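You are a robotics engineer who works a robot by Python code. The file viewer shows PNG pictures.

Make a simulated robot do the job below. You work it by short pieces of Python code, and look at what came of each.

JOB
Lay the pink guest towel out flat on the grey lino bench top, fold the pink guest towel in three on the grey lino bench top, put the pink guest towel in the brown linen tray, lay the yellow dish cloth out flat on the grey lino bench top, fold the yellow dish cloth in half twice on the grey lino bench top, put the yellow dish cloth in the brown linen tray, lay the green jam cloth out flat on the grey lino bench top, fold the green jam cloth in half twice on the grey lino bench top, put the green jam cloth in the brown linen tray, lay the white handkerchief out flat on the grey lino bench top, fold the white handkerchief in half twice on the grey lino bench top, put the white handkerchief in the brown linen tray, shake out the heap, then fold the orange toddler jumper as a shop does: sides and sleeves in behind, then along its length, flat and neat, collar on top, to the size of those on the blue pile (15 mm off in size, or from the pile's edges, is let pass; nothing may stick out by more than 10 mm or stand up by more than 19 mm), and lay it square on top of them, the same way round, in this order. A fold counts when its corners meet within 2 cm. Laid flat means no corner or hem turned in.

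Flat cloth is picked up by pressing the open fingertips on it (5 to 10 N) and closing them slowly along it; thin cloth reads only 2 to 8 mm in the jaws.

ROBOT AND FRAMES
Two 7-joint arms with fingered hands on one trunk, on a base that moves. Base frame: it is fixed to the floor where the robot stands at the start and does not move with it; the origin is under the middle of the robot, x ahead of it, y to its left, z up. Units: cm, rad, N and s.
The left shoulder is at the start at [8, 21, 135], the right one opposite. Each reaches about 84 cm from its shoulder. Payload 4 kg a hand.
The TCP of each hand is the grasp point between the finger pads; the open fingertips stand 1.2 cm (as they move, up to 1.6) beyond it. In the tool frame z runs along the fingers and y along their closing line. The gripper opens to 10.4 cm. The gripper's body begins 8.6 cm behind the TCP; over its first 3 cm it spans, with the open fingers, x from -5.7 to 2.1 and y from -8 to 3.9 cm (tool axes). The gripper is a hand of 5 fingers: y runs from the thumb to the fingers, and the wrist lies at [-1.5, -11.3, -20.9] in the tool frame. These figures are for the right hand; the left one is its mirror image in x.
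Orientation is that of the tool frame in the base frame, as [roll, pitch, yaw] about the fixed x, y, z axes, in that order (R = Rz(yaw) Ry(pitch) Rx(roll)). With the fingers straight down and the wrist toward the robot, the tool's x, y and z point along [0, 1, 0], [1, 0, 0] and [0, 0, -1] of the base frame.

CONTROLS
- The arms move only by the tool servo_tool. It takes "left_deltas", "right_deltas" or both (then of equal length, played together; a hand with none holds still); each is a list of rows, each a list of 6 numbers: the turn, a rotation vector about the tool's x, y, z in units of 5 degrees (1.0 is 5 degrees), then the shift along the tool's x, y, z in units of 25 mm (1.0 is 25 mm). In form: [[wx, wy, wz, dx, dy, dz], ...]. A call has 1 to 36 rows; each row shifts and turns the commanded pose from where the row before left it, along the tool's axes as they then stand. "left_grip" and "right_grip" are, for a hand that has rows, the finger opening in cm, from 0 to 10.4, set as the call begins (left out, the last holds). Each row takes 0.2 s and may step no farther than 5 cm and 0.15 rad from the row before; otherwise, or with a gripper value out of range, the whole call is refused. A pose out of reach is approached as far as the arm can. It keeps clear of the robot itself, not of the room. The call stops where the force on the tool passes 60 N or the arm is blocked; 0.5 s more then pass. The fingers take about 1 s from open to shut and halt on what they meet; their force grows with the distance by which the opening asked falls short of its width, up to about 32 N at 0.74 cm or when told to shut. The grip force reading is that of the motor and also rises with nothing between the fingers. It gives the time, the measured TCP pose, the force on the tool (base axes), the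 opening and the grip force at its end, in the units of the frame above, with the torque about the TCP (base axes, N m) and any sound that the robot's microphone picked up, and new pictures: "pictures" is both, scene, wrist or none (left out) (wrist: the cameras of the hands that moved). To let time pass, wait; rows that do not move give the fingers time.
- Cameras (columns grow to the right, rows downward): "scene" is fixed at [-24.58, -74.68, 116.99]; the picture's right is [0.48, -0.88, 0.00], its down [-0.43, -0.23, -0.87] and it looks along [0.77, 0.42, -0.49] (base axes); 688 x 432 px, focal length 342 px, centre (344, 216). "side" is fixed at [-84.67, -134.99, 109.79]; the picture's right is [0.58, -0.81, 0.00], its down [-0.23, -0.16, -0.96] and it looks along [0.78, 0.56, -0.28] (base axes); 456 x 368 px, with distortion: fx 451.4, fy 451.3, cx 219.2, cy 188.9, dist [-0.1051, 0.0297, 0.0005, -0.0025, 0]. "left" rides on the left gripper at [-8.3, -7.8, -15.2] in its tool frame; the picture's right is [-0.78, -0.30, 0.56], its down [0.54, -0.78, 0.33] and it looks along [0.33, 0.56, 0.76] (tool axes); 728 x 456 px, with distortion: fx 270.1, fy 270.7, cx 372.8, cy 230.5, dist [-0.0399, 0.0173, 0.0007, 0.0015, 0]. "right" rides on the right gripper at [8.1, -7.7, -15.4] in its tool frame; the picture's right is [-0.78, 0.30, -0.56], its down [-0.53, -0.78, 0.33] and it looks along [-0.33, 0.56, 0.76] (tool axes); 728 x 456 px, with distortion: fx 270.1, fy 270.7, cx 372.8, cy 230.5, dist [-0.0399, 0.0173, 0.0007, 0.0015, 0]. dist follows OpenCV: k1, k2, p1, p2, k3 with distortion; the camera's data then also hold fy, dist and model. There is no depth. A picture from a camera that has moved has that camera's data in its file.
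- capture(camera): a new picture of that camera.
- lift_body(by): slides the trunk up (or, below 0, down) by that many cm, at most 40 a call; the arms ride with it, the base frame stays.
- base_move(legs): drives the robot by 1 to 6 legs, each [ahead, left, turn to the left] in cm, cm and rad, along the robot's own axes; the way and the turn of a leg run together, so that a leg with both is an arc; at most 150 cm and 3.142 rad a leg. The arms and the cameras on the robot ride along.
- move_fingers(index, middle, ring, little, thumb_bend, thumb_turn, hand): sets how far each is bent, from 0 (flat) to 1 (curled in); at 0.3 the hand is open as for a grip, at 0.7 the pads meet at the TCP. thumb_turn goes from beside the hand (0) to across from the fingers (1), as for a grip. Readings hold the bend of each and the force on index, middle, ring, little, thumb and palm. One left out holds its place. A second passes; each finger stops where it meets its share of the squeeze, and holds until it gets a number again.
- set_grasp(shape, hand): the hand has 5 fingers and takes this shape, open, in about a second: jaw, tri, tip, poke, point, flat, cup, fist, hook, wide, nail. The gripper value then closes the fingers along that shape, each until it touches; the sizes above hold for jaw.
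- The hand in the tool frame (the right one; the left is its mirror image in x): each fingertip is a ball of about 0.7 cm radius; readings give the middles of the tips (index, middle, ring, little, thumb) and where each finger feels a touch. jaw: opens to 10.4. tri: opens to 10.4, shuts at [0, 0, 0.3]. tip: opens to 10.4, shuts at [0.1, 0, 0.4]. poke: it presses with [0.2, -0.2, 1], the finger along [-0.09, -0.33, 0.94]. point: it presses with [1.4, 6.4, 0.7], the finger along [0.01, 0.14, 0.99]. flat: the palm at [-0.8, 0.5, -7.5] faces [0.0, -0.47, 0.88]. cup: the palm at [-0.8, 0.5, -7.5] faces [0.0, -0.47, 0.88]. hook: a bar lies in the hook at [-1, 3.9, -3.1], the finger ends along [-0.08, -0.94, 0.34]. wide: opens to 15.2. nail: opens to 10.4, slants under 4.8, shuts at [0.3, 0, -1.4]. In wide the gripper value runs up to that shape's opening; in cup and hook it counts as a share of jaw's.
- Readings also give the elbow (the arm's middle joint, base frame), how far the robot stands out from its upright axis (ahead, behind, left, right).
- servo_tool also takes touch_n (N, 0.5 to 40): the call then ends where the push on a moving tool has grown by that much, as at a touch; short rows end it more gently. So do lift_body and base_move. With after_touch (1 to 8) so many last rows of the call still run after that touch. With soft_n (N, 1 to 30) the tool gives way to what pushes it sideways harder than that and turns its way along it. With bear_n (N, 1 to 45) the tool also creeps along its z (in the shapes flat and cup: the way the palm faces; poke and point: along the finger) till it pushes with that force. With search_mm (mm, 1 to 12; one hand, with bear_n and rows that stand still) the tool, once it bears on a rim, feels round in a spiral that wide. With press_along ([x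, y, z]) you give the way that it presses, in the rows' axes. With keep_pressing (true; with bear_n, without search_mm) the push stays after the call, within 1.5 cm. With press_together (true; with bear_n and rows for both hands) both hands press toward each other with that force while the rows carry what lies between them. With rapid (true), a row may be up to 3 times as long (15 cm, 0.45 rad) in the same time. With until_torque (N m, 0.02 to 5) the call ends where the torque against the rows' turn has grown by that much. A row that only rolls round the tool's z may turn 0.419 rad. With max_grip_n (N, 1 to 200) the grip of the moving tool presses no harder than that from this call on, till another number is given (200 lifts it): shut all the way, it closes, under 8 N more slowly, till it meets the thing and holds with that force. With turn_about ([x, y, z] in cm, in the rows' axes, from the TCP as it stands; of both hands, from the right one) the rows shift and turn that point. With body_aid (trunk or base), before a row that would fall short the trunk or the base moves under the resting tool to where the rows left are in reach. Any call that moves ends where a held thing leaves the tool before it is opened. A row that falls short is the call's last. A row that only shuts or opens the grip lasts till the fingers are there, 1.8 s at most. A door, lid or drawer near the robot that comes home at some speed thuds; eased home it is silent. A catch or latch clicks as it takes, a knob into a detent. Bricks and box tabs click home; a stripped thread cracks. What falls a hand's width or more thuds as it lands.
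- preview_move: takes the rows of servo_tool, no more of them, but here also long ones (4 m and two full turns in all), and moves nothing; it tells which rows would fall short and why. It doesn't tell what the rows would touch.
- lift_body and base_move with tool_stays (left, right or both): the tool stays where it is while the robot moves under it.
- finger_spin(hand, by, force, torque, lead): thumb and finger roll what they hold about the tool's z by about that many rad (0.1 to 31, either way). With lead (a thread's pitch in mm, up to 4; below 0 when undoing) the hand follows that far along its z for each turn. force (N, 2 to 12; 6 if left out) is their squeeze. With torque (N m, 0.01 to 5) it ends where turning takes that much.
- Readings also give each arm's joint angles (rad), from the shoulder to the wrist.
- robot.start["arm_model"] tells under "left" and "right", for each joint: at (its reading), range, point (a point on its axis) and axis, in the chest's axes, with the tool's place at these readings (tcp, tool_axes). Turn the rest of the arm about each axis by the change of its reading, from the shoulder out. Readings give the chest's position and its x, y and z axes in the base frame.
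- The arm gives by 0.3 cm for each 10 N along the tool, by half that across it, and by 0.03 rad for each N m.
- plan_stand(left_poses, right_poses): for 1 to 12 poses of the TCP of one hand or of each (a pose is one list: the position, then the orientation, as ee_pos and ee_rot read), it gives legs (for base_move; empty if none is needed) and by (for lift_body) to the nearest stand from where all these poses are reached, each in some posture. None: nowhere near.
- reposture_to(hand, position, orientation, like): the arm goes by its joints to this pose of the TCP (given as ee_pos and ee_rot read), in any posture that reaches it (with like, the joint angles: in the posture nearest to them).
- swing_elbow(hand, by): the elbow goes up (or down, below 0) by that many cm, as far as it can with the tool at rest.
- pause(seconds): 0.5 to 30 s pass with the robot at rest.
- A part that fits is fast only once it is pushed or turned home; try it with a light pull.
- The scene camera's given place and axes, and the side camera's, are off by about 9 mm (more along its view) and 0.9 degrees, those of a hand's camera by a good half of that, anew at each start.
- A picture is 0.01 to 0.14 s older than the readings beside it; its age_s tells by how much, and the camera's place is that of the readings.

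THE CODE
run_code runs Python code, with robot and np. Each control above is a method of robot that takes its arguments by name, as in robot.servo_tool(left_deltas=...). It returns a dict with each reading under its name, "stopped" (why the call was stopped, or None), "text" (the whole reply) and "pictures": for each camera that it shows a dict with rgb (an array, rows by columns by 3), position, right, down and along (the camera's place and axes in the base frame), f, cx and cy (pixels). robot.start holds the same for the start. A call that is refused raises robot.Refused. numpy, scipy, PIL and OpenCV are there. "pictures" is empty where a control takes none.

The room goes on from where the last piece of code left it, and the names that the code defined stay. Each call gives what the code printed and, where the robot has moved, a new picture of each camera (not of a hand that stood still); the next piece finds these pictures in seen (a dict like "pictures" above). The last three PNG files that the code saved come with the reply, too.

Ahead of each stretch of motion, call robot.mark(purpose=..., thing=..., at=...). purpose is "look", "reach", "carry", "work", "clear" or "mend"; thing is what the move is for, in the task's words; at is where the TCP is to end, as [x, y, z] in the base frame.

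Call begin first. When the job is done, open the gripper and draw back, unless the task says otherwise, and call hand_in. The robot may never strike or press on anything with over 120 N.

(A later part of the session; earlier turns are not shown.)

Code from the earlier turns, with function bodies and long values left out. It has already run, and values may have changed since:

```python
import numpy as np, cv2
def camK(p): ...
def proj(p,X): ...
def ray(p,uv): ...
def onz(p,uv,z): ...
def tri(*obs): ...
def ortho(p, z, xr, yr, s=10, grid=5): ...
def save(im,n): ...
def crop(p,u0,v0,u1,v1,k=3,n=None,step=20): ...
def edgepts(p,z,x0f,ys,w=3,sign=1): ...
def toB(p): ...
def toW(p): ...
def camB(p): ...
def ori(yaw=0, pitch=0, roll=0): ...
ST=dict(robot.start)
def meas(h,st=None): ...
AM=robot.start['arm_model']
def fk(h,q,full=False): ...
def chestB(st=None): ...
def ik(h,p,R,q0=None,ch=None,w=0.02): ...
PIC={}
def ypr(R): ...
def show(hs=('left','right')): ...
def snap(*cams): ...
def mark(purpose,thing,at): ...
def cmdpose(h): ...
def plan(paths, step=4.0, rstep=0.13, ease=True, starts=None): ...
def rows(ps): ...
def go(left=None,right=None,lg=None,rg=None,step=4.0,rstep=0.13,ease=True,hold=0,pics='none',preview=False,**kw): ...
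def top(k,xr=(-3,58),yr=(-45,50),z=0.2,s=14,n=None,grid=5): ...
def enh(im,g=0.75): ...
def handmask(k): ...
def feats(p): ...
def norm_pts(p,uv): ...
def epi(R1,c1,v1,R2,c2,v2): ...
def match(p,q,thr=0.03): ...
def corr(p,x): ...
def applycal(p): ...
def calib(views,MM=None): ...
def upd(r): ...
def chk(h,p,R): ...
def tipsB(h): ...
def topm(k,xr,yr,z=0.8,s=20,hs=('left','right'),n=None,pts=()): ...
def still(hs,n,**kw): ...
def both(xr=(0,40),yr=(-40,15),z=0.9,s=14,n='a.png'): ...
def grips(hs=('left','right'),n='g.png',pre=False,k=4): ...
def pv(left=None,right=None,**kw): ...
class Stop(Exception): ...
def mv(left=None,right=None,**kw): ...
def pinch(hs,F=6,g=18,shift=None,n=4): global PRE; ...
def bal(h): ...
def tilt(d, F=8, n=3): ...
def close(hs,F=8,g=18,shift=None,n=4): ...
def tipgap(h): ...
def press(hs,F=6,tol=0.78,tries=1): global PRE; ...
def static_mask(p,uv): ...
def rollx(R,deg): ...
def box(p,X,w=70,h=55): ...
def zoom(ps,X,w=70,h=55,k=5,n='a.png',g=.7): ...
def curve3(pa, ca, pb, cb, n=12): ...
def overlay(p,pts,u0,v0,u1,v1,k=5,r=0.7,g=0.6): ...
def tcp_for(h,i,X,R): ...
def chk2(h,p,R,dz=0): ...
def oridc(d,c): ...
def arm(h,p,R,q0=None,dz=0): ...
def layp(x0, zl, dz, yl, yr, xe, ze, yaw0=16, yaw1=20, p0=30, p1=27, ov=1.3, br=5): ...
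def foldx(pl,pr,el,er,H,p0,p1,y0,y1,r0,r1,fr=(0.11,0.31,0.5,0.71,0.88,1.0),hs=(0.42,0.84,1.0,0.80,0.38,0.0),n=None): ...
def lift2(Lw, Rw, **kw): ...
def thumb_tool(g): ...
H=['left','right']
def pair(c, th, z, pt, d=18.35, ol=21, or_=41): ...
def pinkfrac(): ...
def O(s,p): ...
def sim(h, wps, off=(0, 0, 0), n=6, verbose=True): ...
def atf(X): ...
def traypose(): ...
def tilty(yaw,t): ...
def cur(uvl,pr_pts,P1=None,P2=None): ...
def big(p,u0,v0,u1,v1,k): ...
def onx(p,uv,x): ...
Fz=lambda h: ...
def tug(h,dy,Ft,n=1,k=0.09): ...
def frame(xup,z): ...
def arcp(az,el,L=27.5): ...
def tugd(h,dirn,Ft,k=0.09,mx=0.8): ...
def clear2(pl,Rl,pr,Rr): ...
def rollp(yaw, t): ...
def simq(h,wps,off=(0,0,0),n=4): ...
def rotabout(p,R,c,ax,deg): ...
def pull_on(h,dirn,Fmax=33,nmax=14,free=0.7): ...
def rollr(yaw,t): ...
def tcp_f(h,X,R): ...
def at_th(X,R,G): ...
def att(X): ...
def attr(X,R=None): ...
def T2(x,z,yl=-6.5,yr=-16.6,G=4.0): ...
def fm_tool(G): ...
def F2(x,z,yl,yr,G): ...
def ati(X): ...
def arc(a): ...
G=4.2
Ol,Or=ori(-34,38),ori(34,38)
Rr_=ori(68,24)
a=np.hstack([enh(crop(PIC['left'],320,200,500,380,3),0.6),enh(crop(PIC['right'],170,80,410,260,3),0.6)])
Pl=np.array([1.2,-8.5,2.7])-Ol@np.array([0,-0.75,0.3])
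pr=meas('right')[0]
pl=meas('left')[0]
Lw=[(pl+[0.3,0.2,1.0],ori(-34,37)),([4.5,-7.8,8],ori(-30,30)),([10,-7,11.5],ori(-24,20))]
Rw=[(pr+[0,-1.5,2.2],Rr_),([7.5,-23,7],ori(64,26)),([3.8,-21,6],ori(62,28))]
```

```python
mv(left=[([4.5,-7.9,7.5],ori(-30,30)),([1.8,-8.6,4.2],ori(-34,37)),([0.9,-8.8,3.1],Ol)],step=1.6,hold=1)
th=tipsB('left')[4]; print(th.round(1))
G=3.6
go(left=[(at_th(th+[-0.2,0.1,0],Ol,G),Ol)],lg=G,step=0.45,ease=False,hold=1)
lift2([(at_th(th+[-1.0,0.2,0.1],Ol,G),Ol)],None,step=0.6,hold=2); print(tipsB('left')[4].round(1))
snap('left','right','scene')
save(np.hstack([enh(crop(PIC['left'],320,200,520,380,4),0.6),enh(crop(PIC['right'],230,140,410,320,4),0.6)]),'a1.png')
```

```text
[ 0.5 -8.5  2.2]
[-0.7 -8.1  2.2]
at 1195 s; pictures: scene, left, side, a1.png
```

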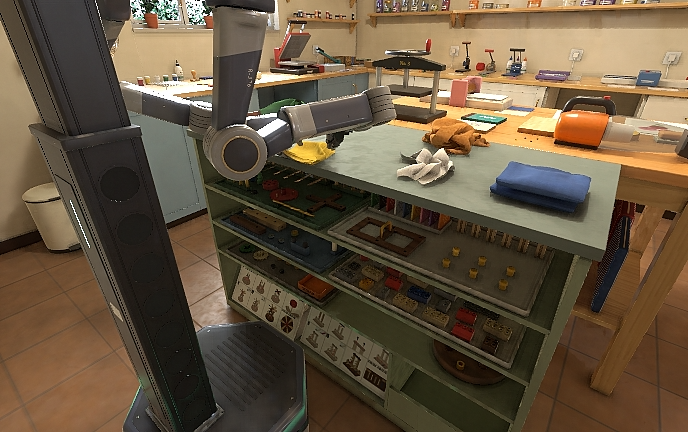

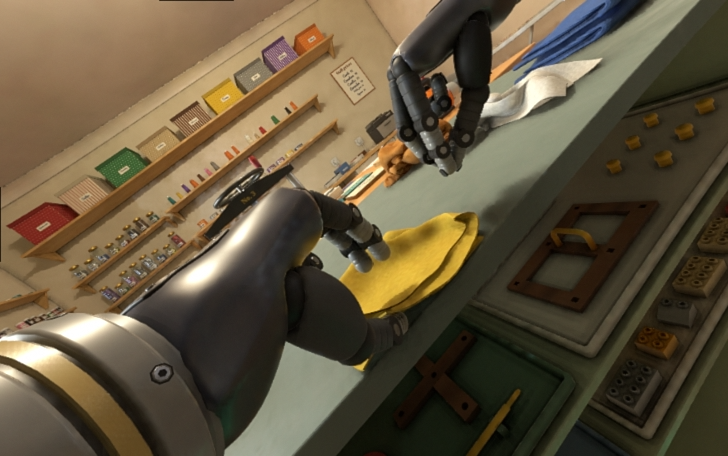

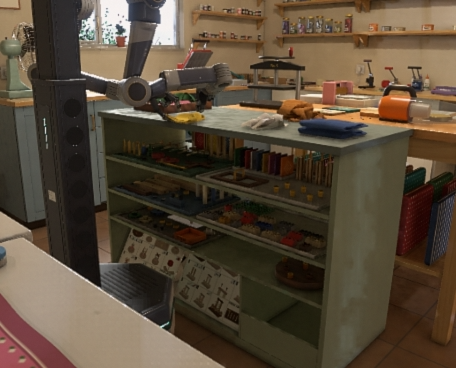

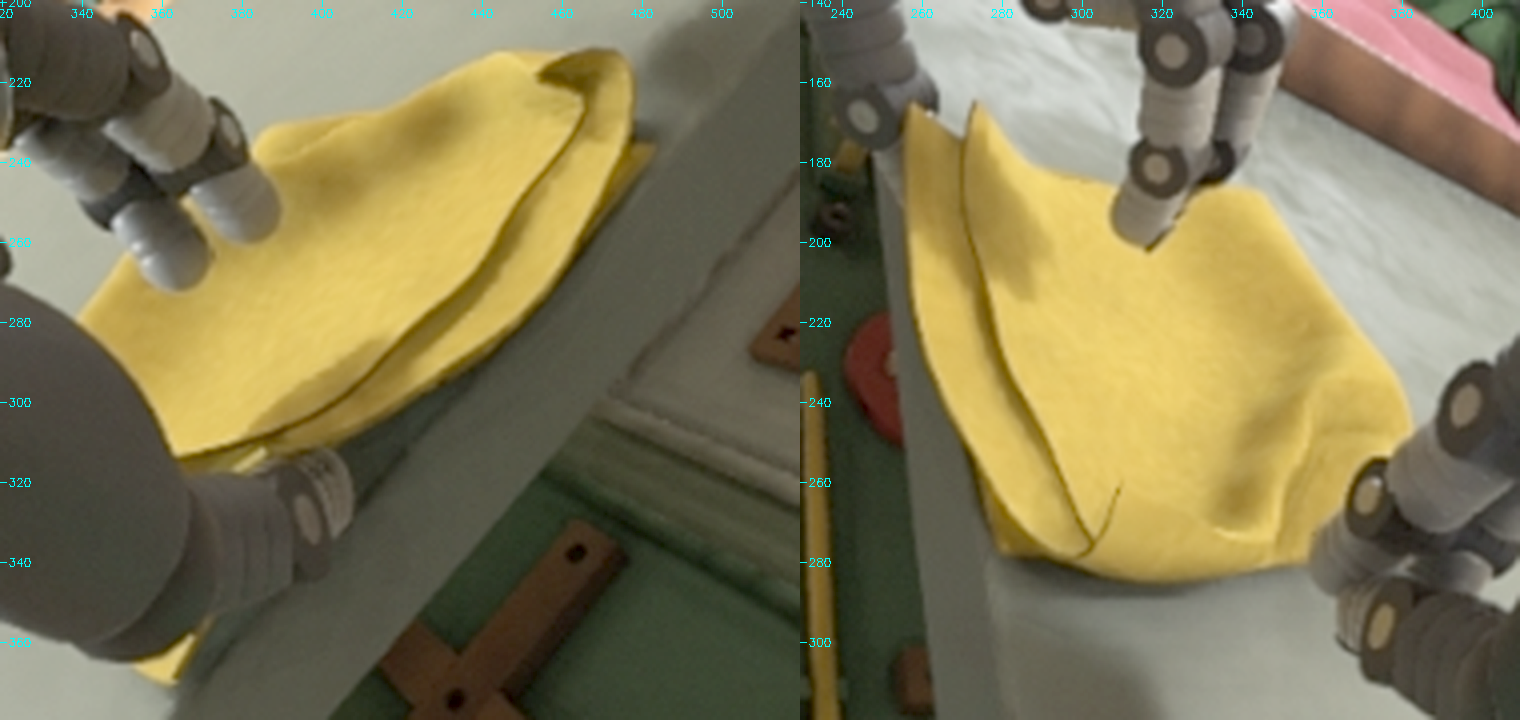

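```python
L,R_=PIC['left'],PIC['right']
print(tri((L,(454,218)),(R_,(310,260))),tri((L,(476,214)),(R_,(299,278))),tri((L,(483,236)),(R_,(280,278))),tri((L,(444,214)),(R_,(343,273))))
print(onz(R_,(258,165),3.0),onz(R_,(273,164),3.2),onz(L,(364,371),0.5))
both((-4,18),(-24,0),z=1.6,s=26,n='b1.png')
```

```text
(array([  1.64297038, -17.20639636,   3.0510569 ]), [0.03, 0.03]) (array([  0.79903198, -18.48744103,   2.31867859]), [0.04, 0.04]) (array([  0.21593097, -17.51211101,   0.8811812 ]), [0.01, 0.01]) (array([  4.49463473, -18.09323492,   2.87974915]), [0.27, 0.27])
[-1.30509848 -6.2125631   3.        ] [ 0.24702629 -5.25783788  3.2       ] [ 0.80899019 -4.27949484  0.5       ]
at 1195 s; pictures: b1.png
```

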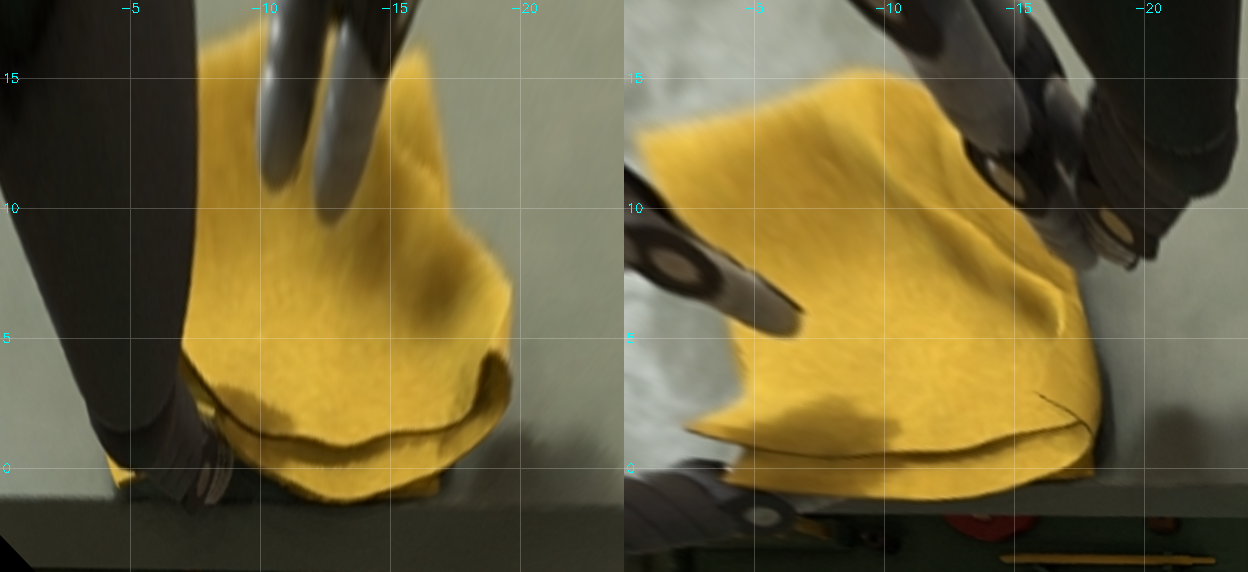

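```python
Rf=ori(78,28); Pf=np.array([2.9,-17.9,3.0])
Rw=[(Pf+[0,-0.3,2.6],Rf),(Pf,Rf)]
R2=[(Pf+[1.0,0.3,2.5],Rf),([7.5,-17,9.0],ori(72,28))]
print([round(float(clear2(*meas('left'),*b)[0]),1) for b in Rw+R2],simq('right',Rw+R2))
mv(right=Rw,rg=2.7,step=1.2,hold=1); show(['right'])
still(['right'],6,right_grip=0,max_grip_n=9); print(tipgap('right'),ST['right_grasp_force'])
snap('left','right')
save(np.hstack([enh(crop(PIC['left'],400,150,560,310,4),0.6),enh(crop(PIC['right'],280,200,440,360,4),0.6)]),'a1.png')
```

```text
[3.6, 3.3, 3.4, 5.9] (0.0, np.float64(0.31), array([-25., -28.,  15.]), array([-0.1 ,  0.09,  0.37,  1.67,  1.1 , -1.61, -1.39]))
right p [  2.99 -17.94   3.09] ypr [78.1 27.6 -0.4] F [-0.3 -1.6  5.6] gap 2.74 gf 0.1 ff [0.0, 0.0, 0.0, 0.1, 5.2, 0.1] elb [-29. -29.  15.]
[1.2, 1.42] 9.8
at 1200 s; pictures: scene, right, side, a1.png
```

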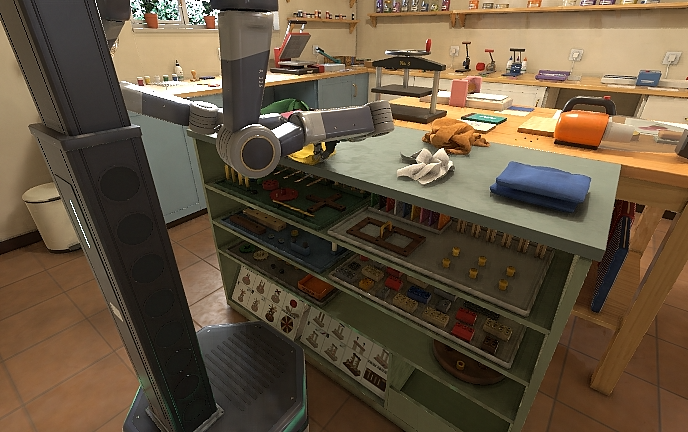

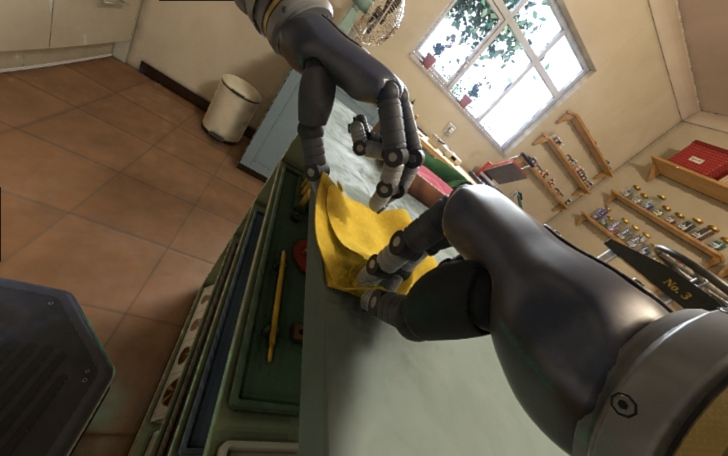

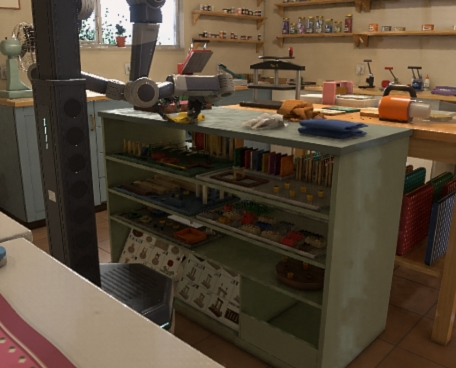

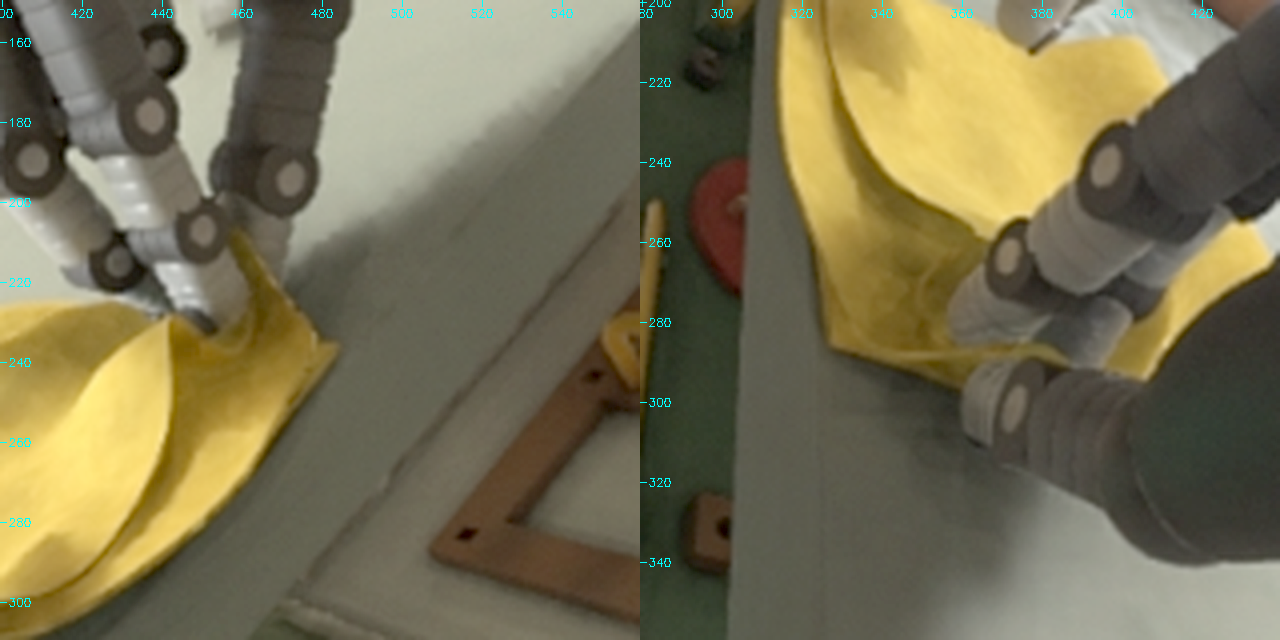

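```python
R2=[(Pf+[0.8,0.3,2.5],Rf),([7.5,-16.8,8.0],ori(72,28)),([11,-16.5,10.0],ori(66,26))]
lift2(None,R2,step=1.6,hold=1); print(tipgap('right'))
snap('left','right','scene'); both((-4,28),(-24,2),z=0.9,s=20,n='b1.png')
```

```text
[1.23, 1.45]
at 1202 s; pictures: scene, right, side, b1.png
```

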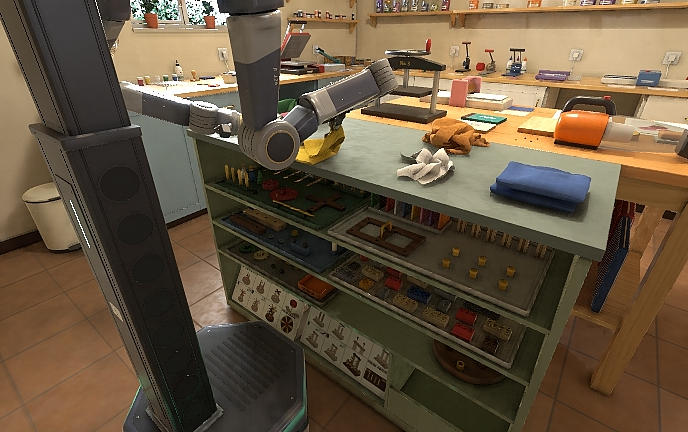

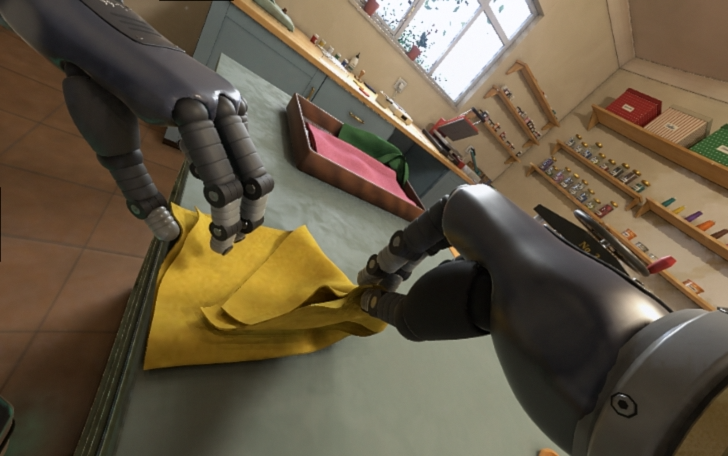

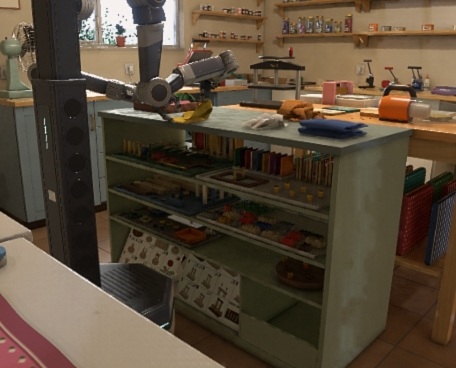

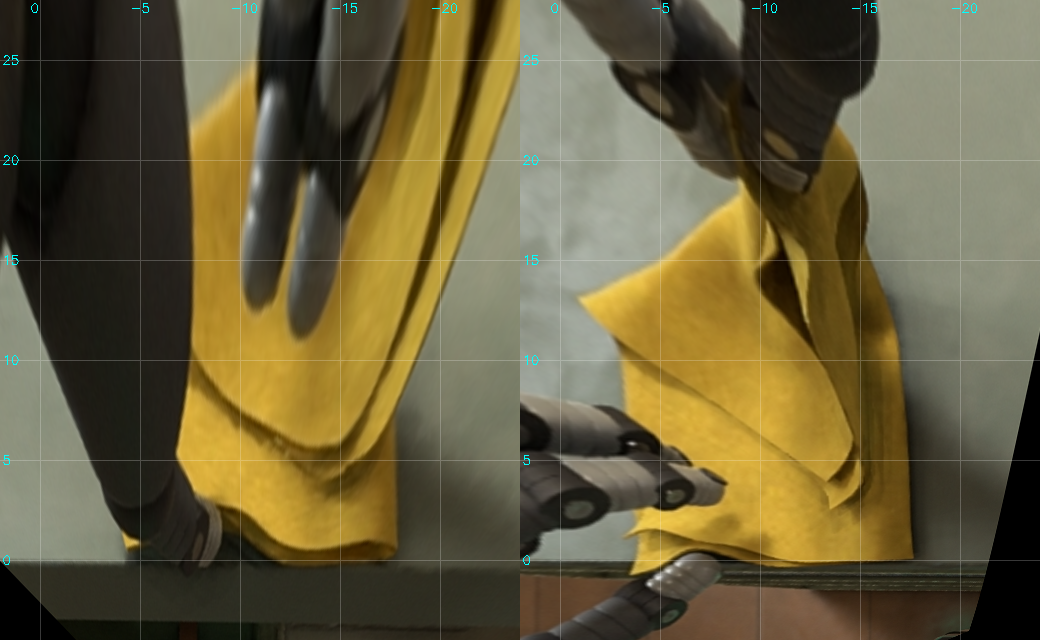

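```python
pl,Rl=cmdpose('left')
Lw=[(pl+[-1.6,0.6,0],Ol),(pl+[-2.5,1.5,2.5],ori(-38,36))]
Rw=[([12.0,-16.0,11.8],ori(62,24)),([13.5,-15.5,13.2],ori(58,22))]
print([round(float(clear2(*a,*b)[0]),1) for a,b in zip(Lw,Rw)],simq('right',Rw),simq('left',Lw))
lift2(Lw,Rw,step=1.3,hold=2); print(tipgap('right'))
snap('left','right','scene'); save(np.hstack([enh(crop(PIC['left'],300,60,560,340,3),0.7),enh(crop(PIC['right'],130,150,400,430,3),0.7)]),'a1.png')
```

```text
[10.6, 12.5] (0.0, np.float64(0.5), array([-22., -28.,  15.]), array([-0.17,  0.21,  0.29,  1.76,  0.85, -1.45, -1.02])) (0.0, np.float64(0.49), array([-34.,  31.,  22.]), array([-1.2 , -0.67,  0.23,  1.97,  1.9 ,  0.31, -1.66]))
[1.23, 1.45]
at 1204 s; pictures: scene, right, left, side, a1.png
```

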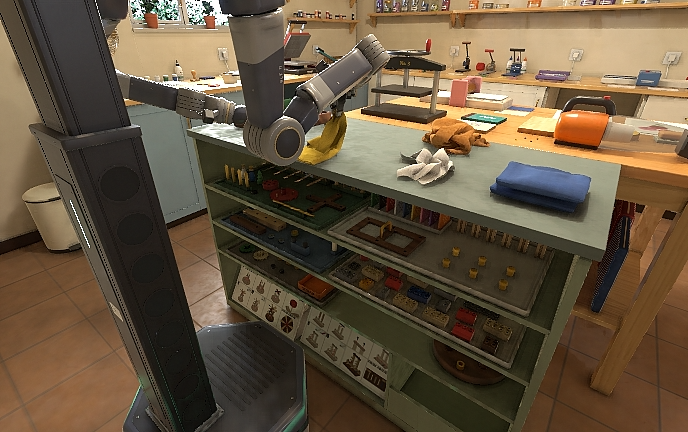

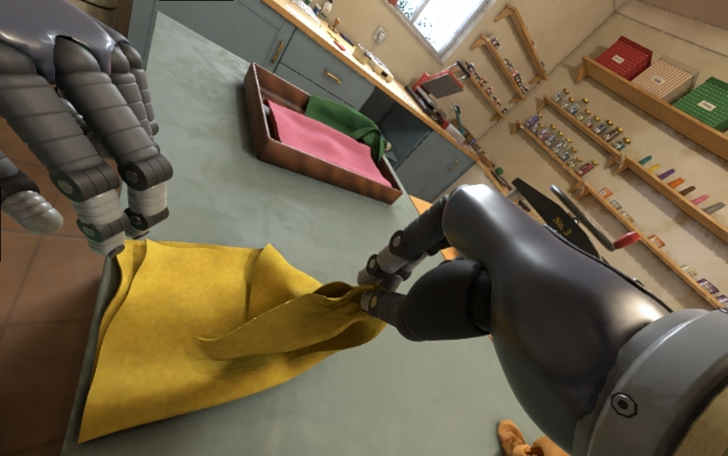

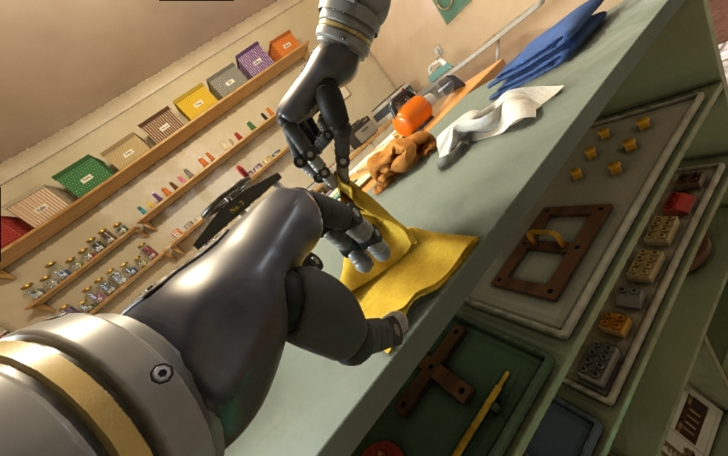

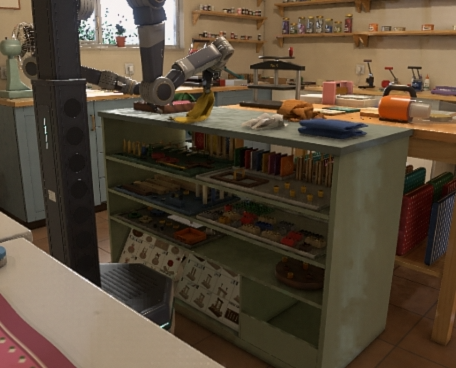

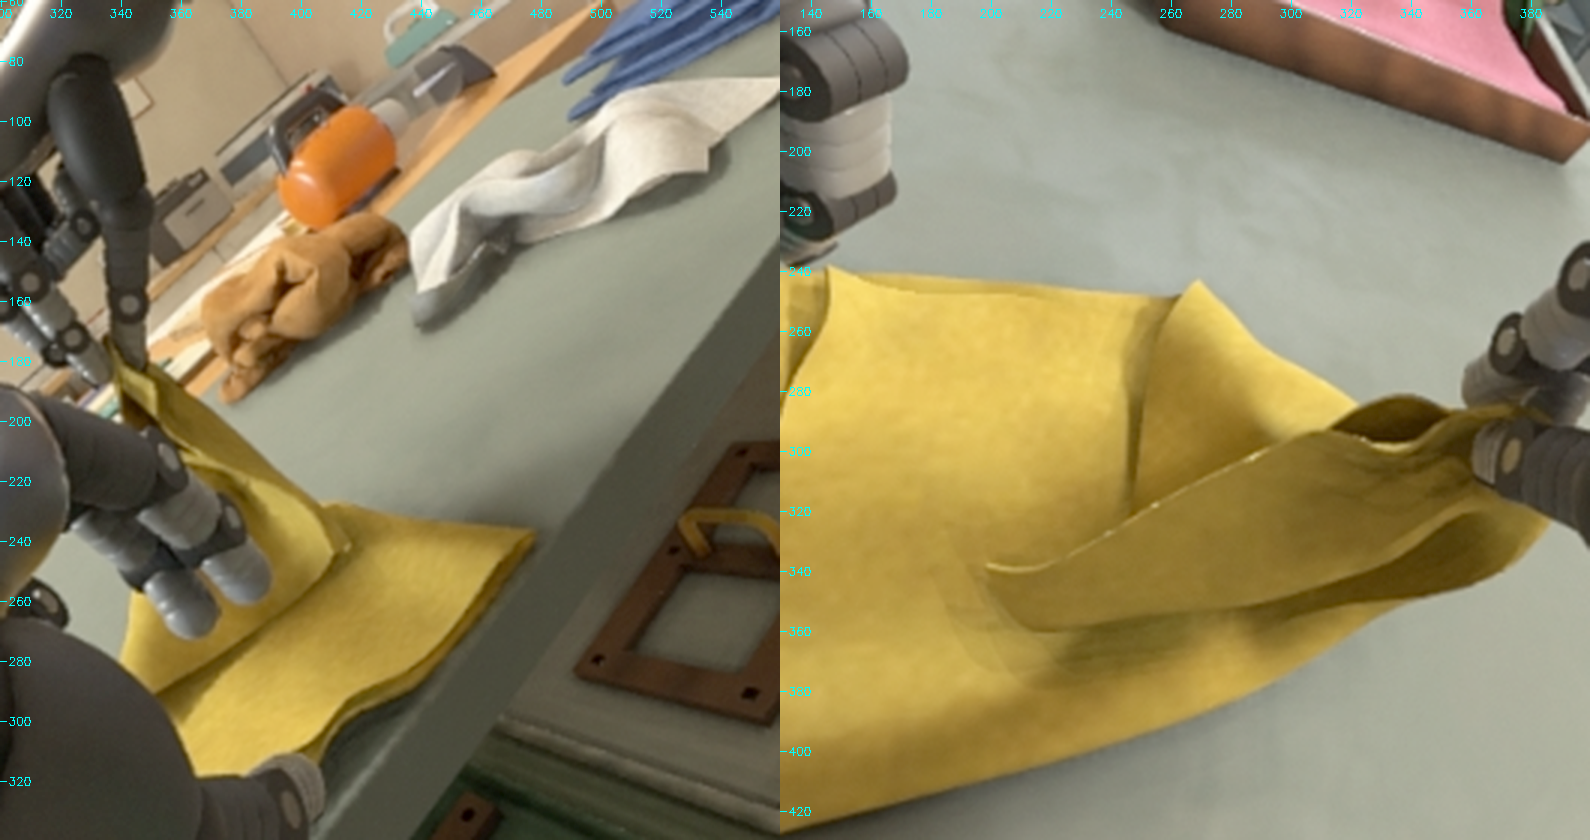

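```python
snap('scene','side','left','right')
show(H)
```

```text
left p [-1.58 -7.57  6.74] ypr [-37.7  35.6  -0.6] F [ 0.7  0.6 -0.3] gap 3.49 gf 0.1 ff [0.0, 0.0, 0.0, 0.0, 0.0, 0.1] elb [-34.  31.  22.]
right p [ 13.51 -15.44  13.25] ypr [58.2 21.9 -0.2] F [-0.3  0.5  0.3] gap 0.01 gf 9.3 ff [0.0, 0.1, 0.0, 0.0, 0.0, 0.0] elb [-22. -28.  15.]
at 1204 s; pictures: none, as the robot has not moved
```

```python
save(np.hstack([crop(PIC['left'],200,60,560,400,3),crop(PIC['right'],80,116,440,456,3)]),'a1.png')
save(np.vstack([crop(PIC['scene'],160,100,480,300,4)]),'b1.png')
save(crop(PIC['side'],120,100,340,240,5),'c1.png')
```

```text
at 1204 s; pictures: b1.png, c1.png
```

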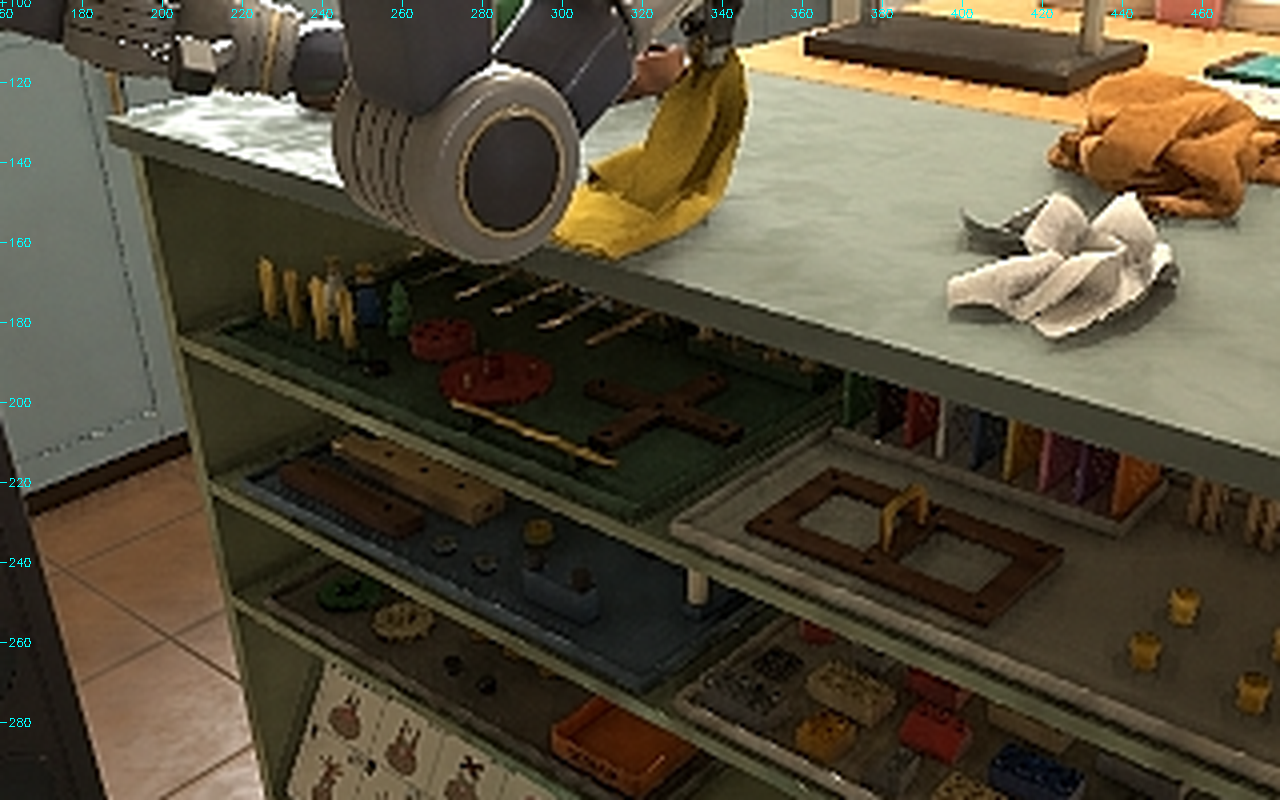

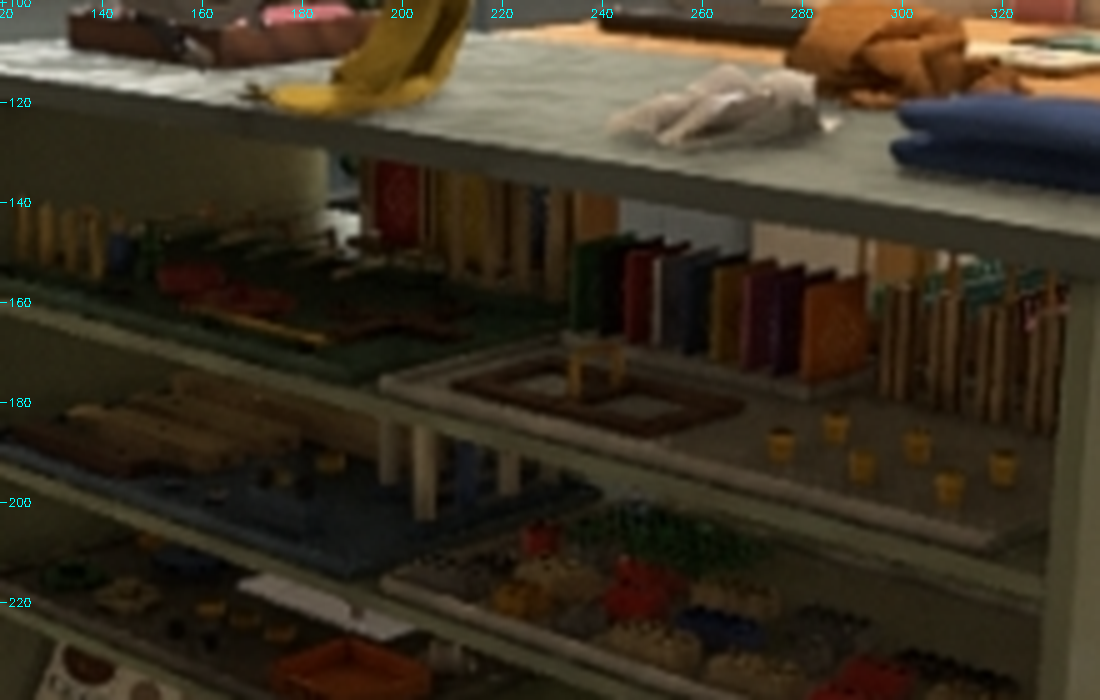

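View a1.png

```text
The path a1.png is not an absolute path, it should start with `/`. Maybe you meant /a1.png?
```

```python
import os; print(os.getcwd())
save(np.hstack([crop(PIC['left'],200,60,560,400,3),crop(PIC['right'],80,116,440,456,3)]),'a2.png')
```

```text
/workdir/runs/start0
at 1204 s; pictures: none, as the robot has not moved
```

View /workdir/runs/start0/a2.png

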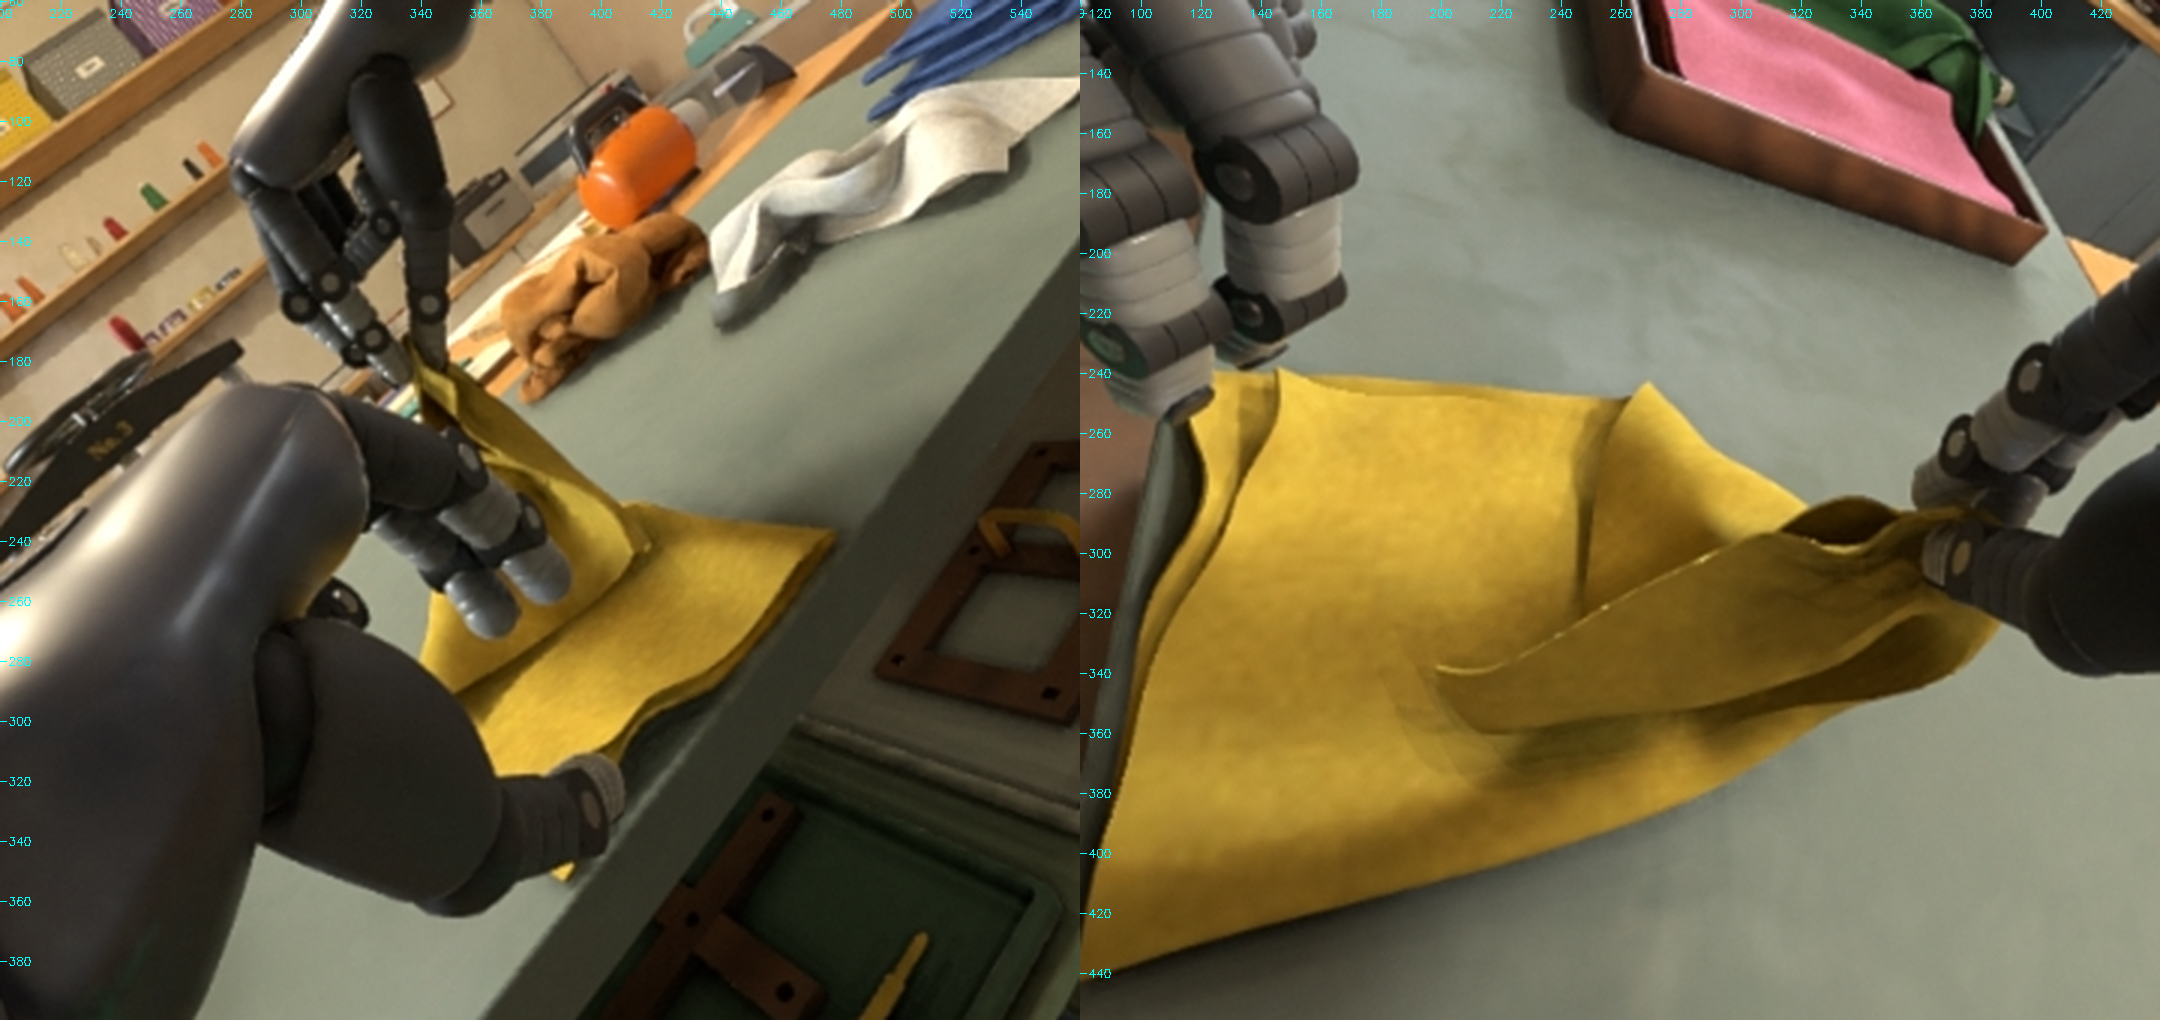

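```python
print(tri((PIC['left'],(417,242)),(PIC['right'],(198,339))))
print(tri((PIC['left'],(411,245)),(PIC['right'],(210,355))))
print(tri((PIC['left'],(417,242)),(PIC['scene'],(307,145))))
save(np.hstack([enh(crop(PIC['left'],330,170,450,310,7,step=10),0.8),enh(crop(PIC['right'],180,240,320,380,7,step=10),0.8)]),'a1.png')
```

```text
(array([  4.92200002, -14.42055299,   3.34572286]), [0.32, 0.32])
(array([  6.22090358, -14.82759862,   2.57016217]), [0.29, 0.29])
(array([  2.47859353, -13.69756149,   4.12447608]), [0.25, 0.25])
at 1204 s; pictures: a1.png
```

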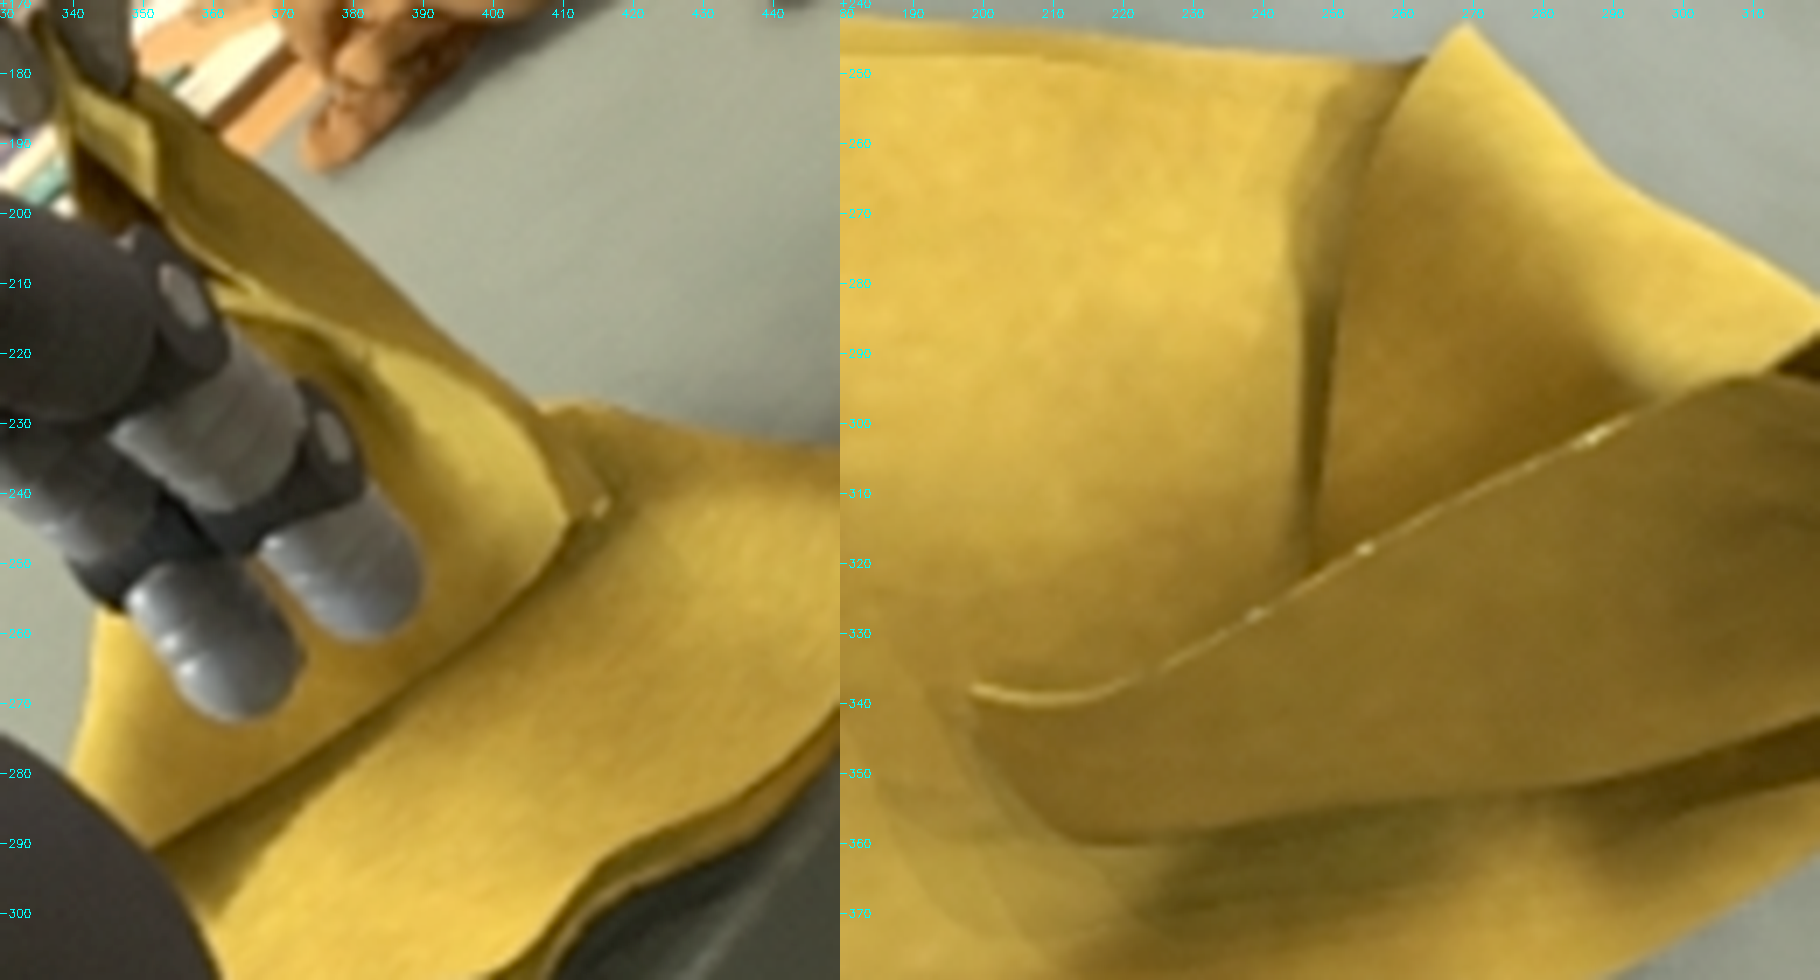

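```python
Lw=[([-0.8,-14.5,5.6],ori(-22,33)),([3,-18,4.5],ori(-14,30)),([7.8,-17.8,3.9],ori(-12,28))]
print(simq('left',Lw)); 
for p,R in Lw: print(clear2(p,R,*meas('right')))
print(pv(left=Lw))
L2=[([9.5,-14,4.6],ori(-12,26)),([13.5,-10.5,5.2],ori(-12,24)),([18,-8.2,4.6],ori(-12,24))]
R2=[([16.5,-16.3,12.8],ori(48,22)),([20.5,-17,10.8],ori(38,24)),([23.8,-17.3,7],ori(30,26))]
print(simq('left',Lw+L2),simq('right',R2))
for (p,R),(q,Q) in zip(L2,R2): print(clear2(p,R,q,Q))
print(ST['left_joint angles'],AM['left']['range'])
```

```text
(0.0, np.float64(0.56), array([-26.,  14.,  15.]), array([-1.07,  0.04,  0.03,  1.55,  2.14,  0.92, -1.95]))
(np.float64(8.546357859885472), 5, 9)
(np.float64(5.061391614906403), 1, 3)
(np.float64(1.4799772234333168), 2, 0)
True
(0.0, np.float64(0.2), array([-26.,  12.,  15.]), array([-0.8 ,  0.08,  0.27,  1.57,  2.66,  0.66, -2.62])) (0.0, np.float64(0.6), array([-22., -27.,  15.]), array([-0.27,  0.22,  0.29,  1.49,  0.64, -0.8 , -0.81]))
(np.float64(2.7274698436802556), 1, 0)
(np.float64(2.528082164919322), 9, 9)
(np.float64(-0.1697131707491364), 9, 9)
[-1.164, -0.67, 0.218, 1.979, 1.944, 0.286, -1.717] [[-1.8675, 1.8675], [-1.15192, 2.16421], [-2.56563, 2.56563], [0.03491, 2.56563], [-2.86234, 2.86234], [-2.00713, 2.00713], [-3.00197, 3.00197]]
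at 1204 s; pictures: scene, side
```

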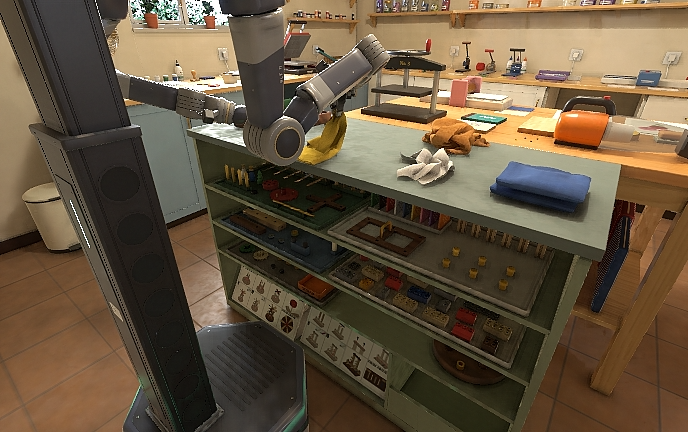

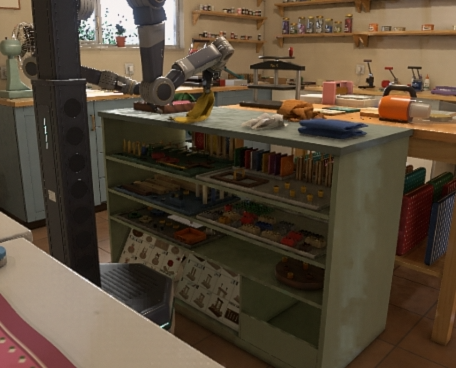

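```python
mark('reach','yellow dish cloth',[7.6,-17.8,3.9])
Lw=[([-0.8,-14.5,5.6],ori(-22,33)),([3,-18,4.5],ori(-14,31)),([7.4,-17.8,3.9],ori(-12,31))]
mv(left=Lw,lg=0.5,step=2.5)
show(H); snap('left','right','scene')
save(np.hstack([crop(PIC['left'],220,100,540,400,3),crop(PIC['right'],100,156,420,456,3)]),'a1.png')
```

```text
left p [  7.18 -17.87   3.74] ypr [-12.3  31.    0.1] F [-1.1 -1.6 -0.5] gap 0.36 gf 0.1 ff [0.0, 0.0, 0.1, 0.0, 0.1, 0.0] elb [-27.  14.  15.]
right p [ 13.54 -15.45  13.29] ypr [58.2 21.9 -0.2] F [-0.6  0.4 -0.3] gap 0.01 gf 8.7 ff [0.0, 0.0, 0.0, 0.1, 0.0, 0.0] elb [-22. -28.  15.]
at 1206 s; pictures: scene, left, side, a1.png
```

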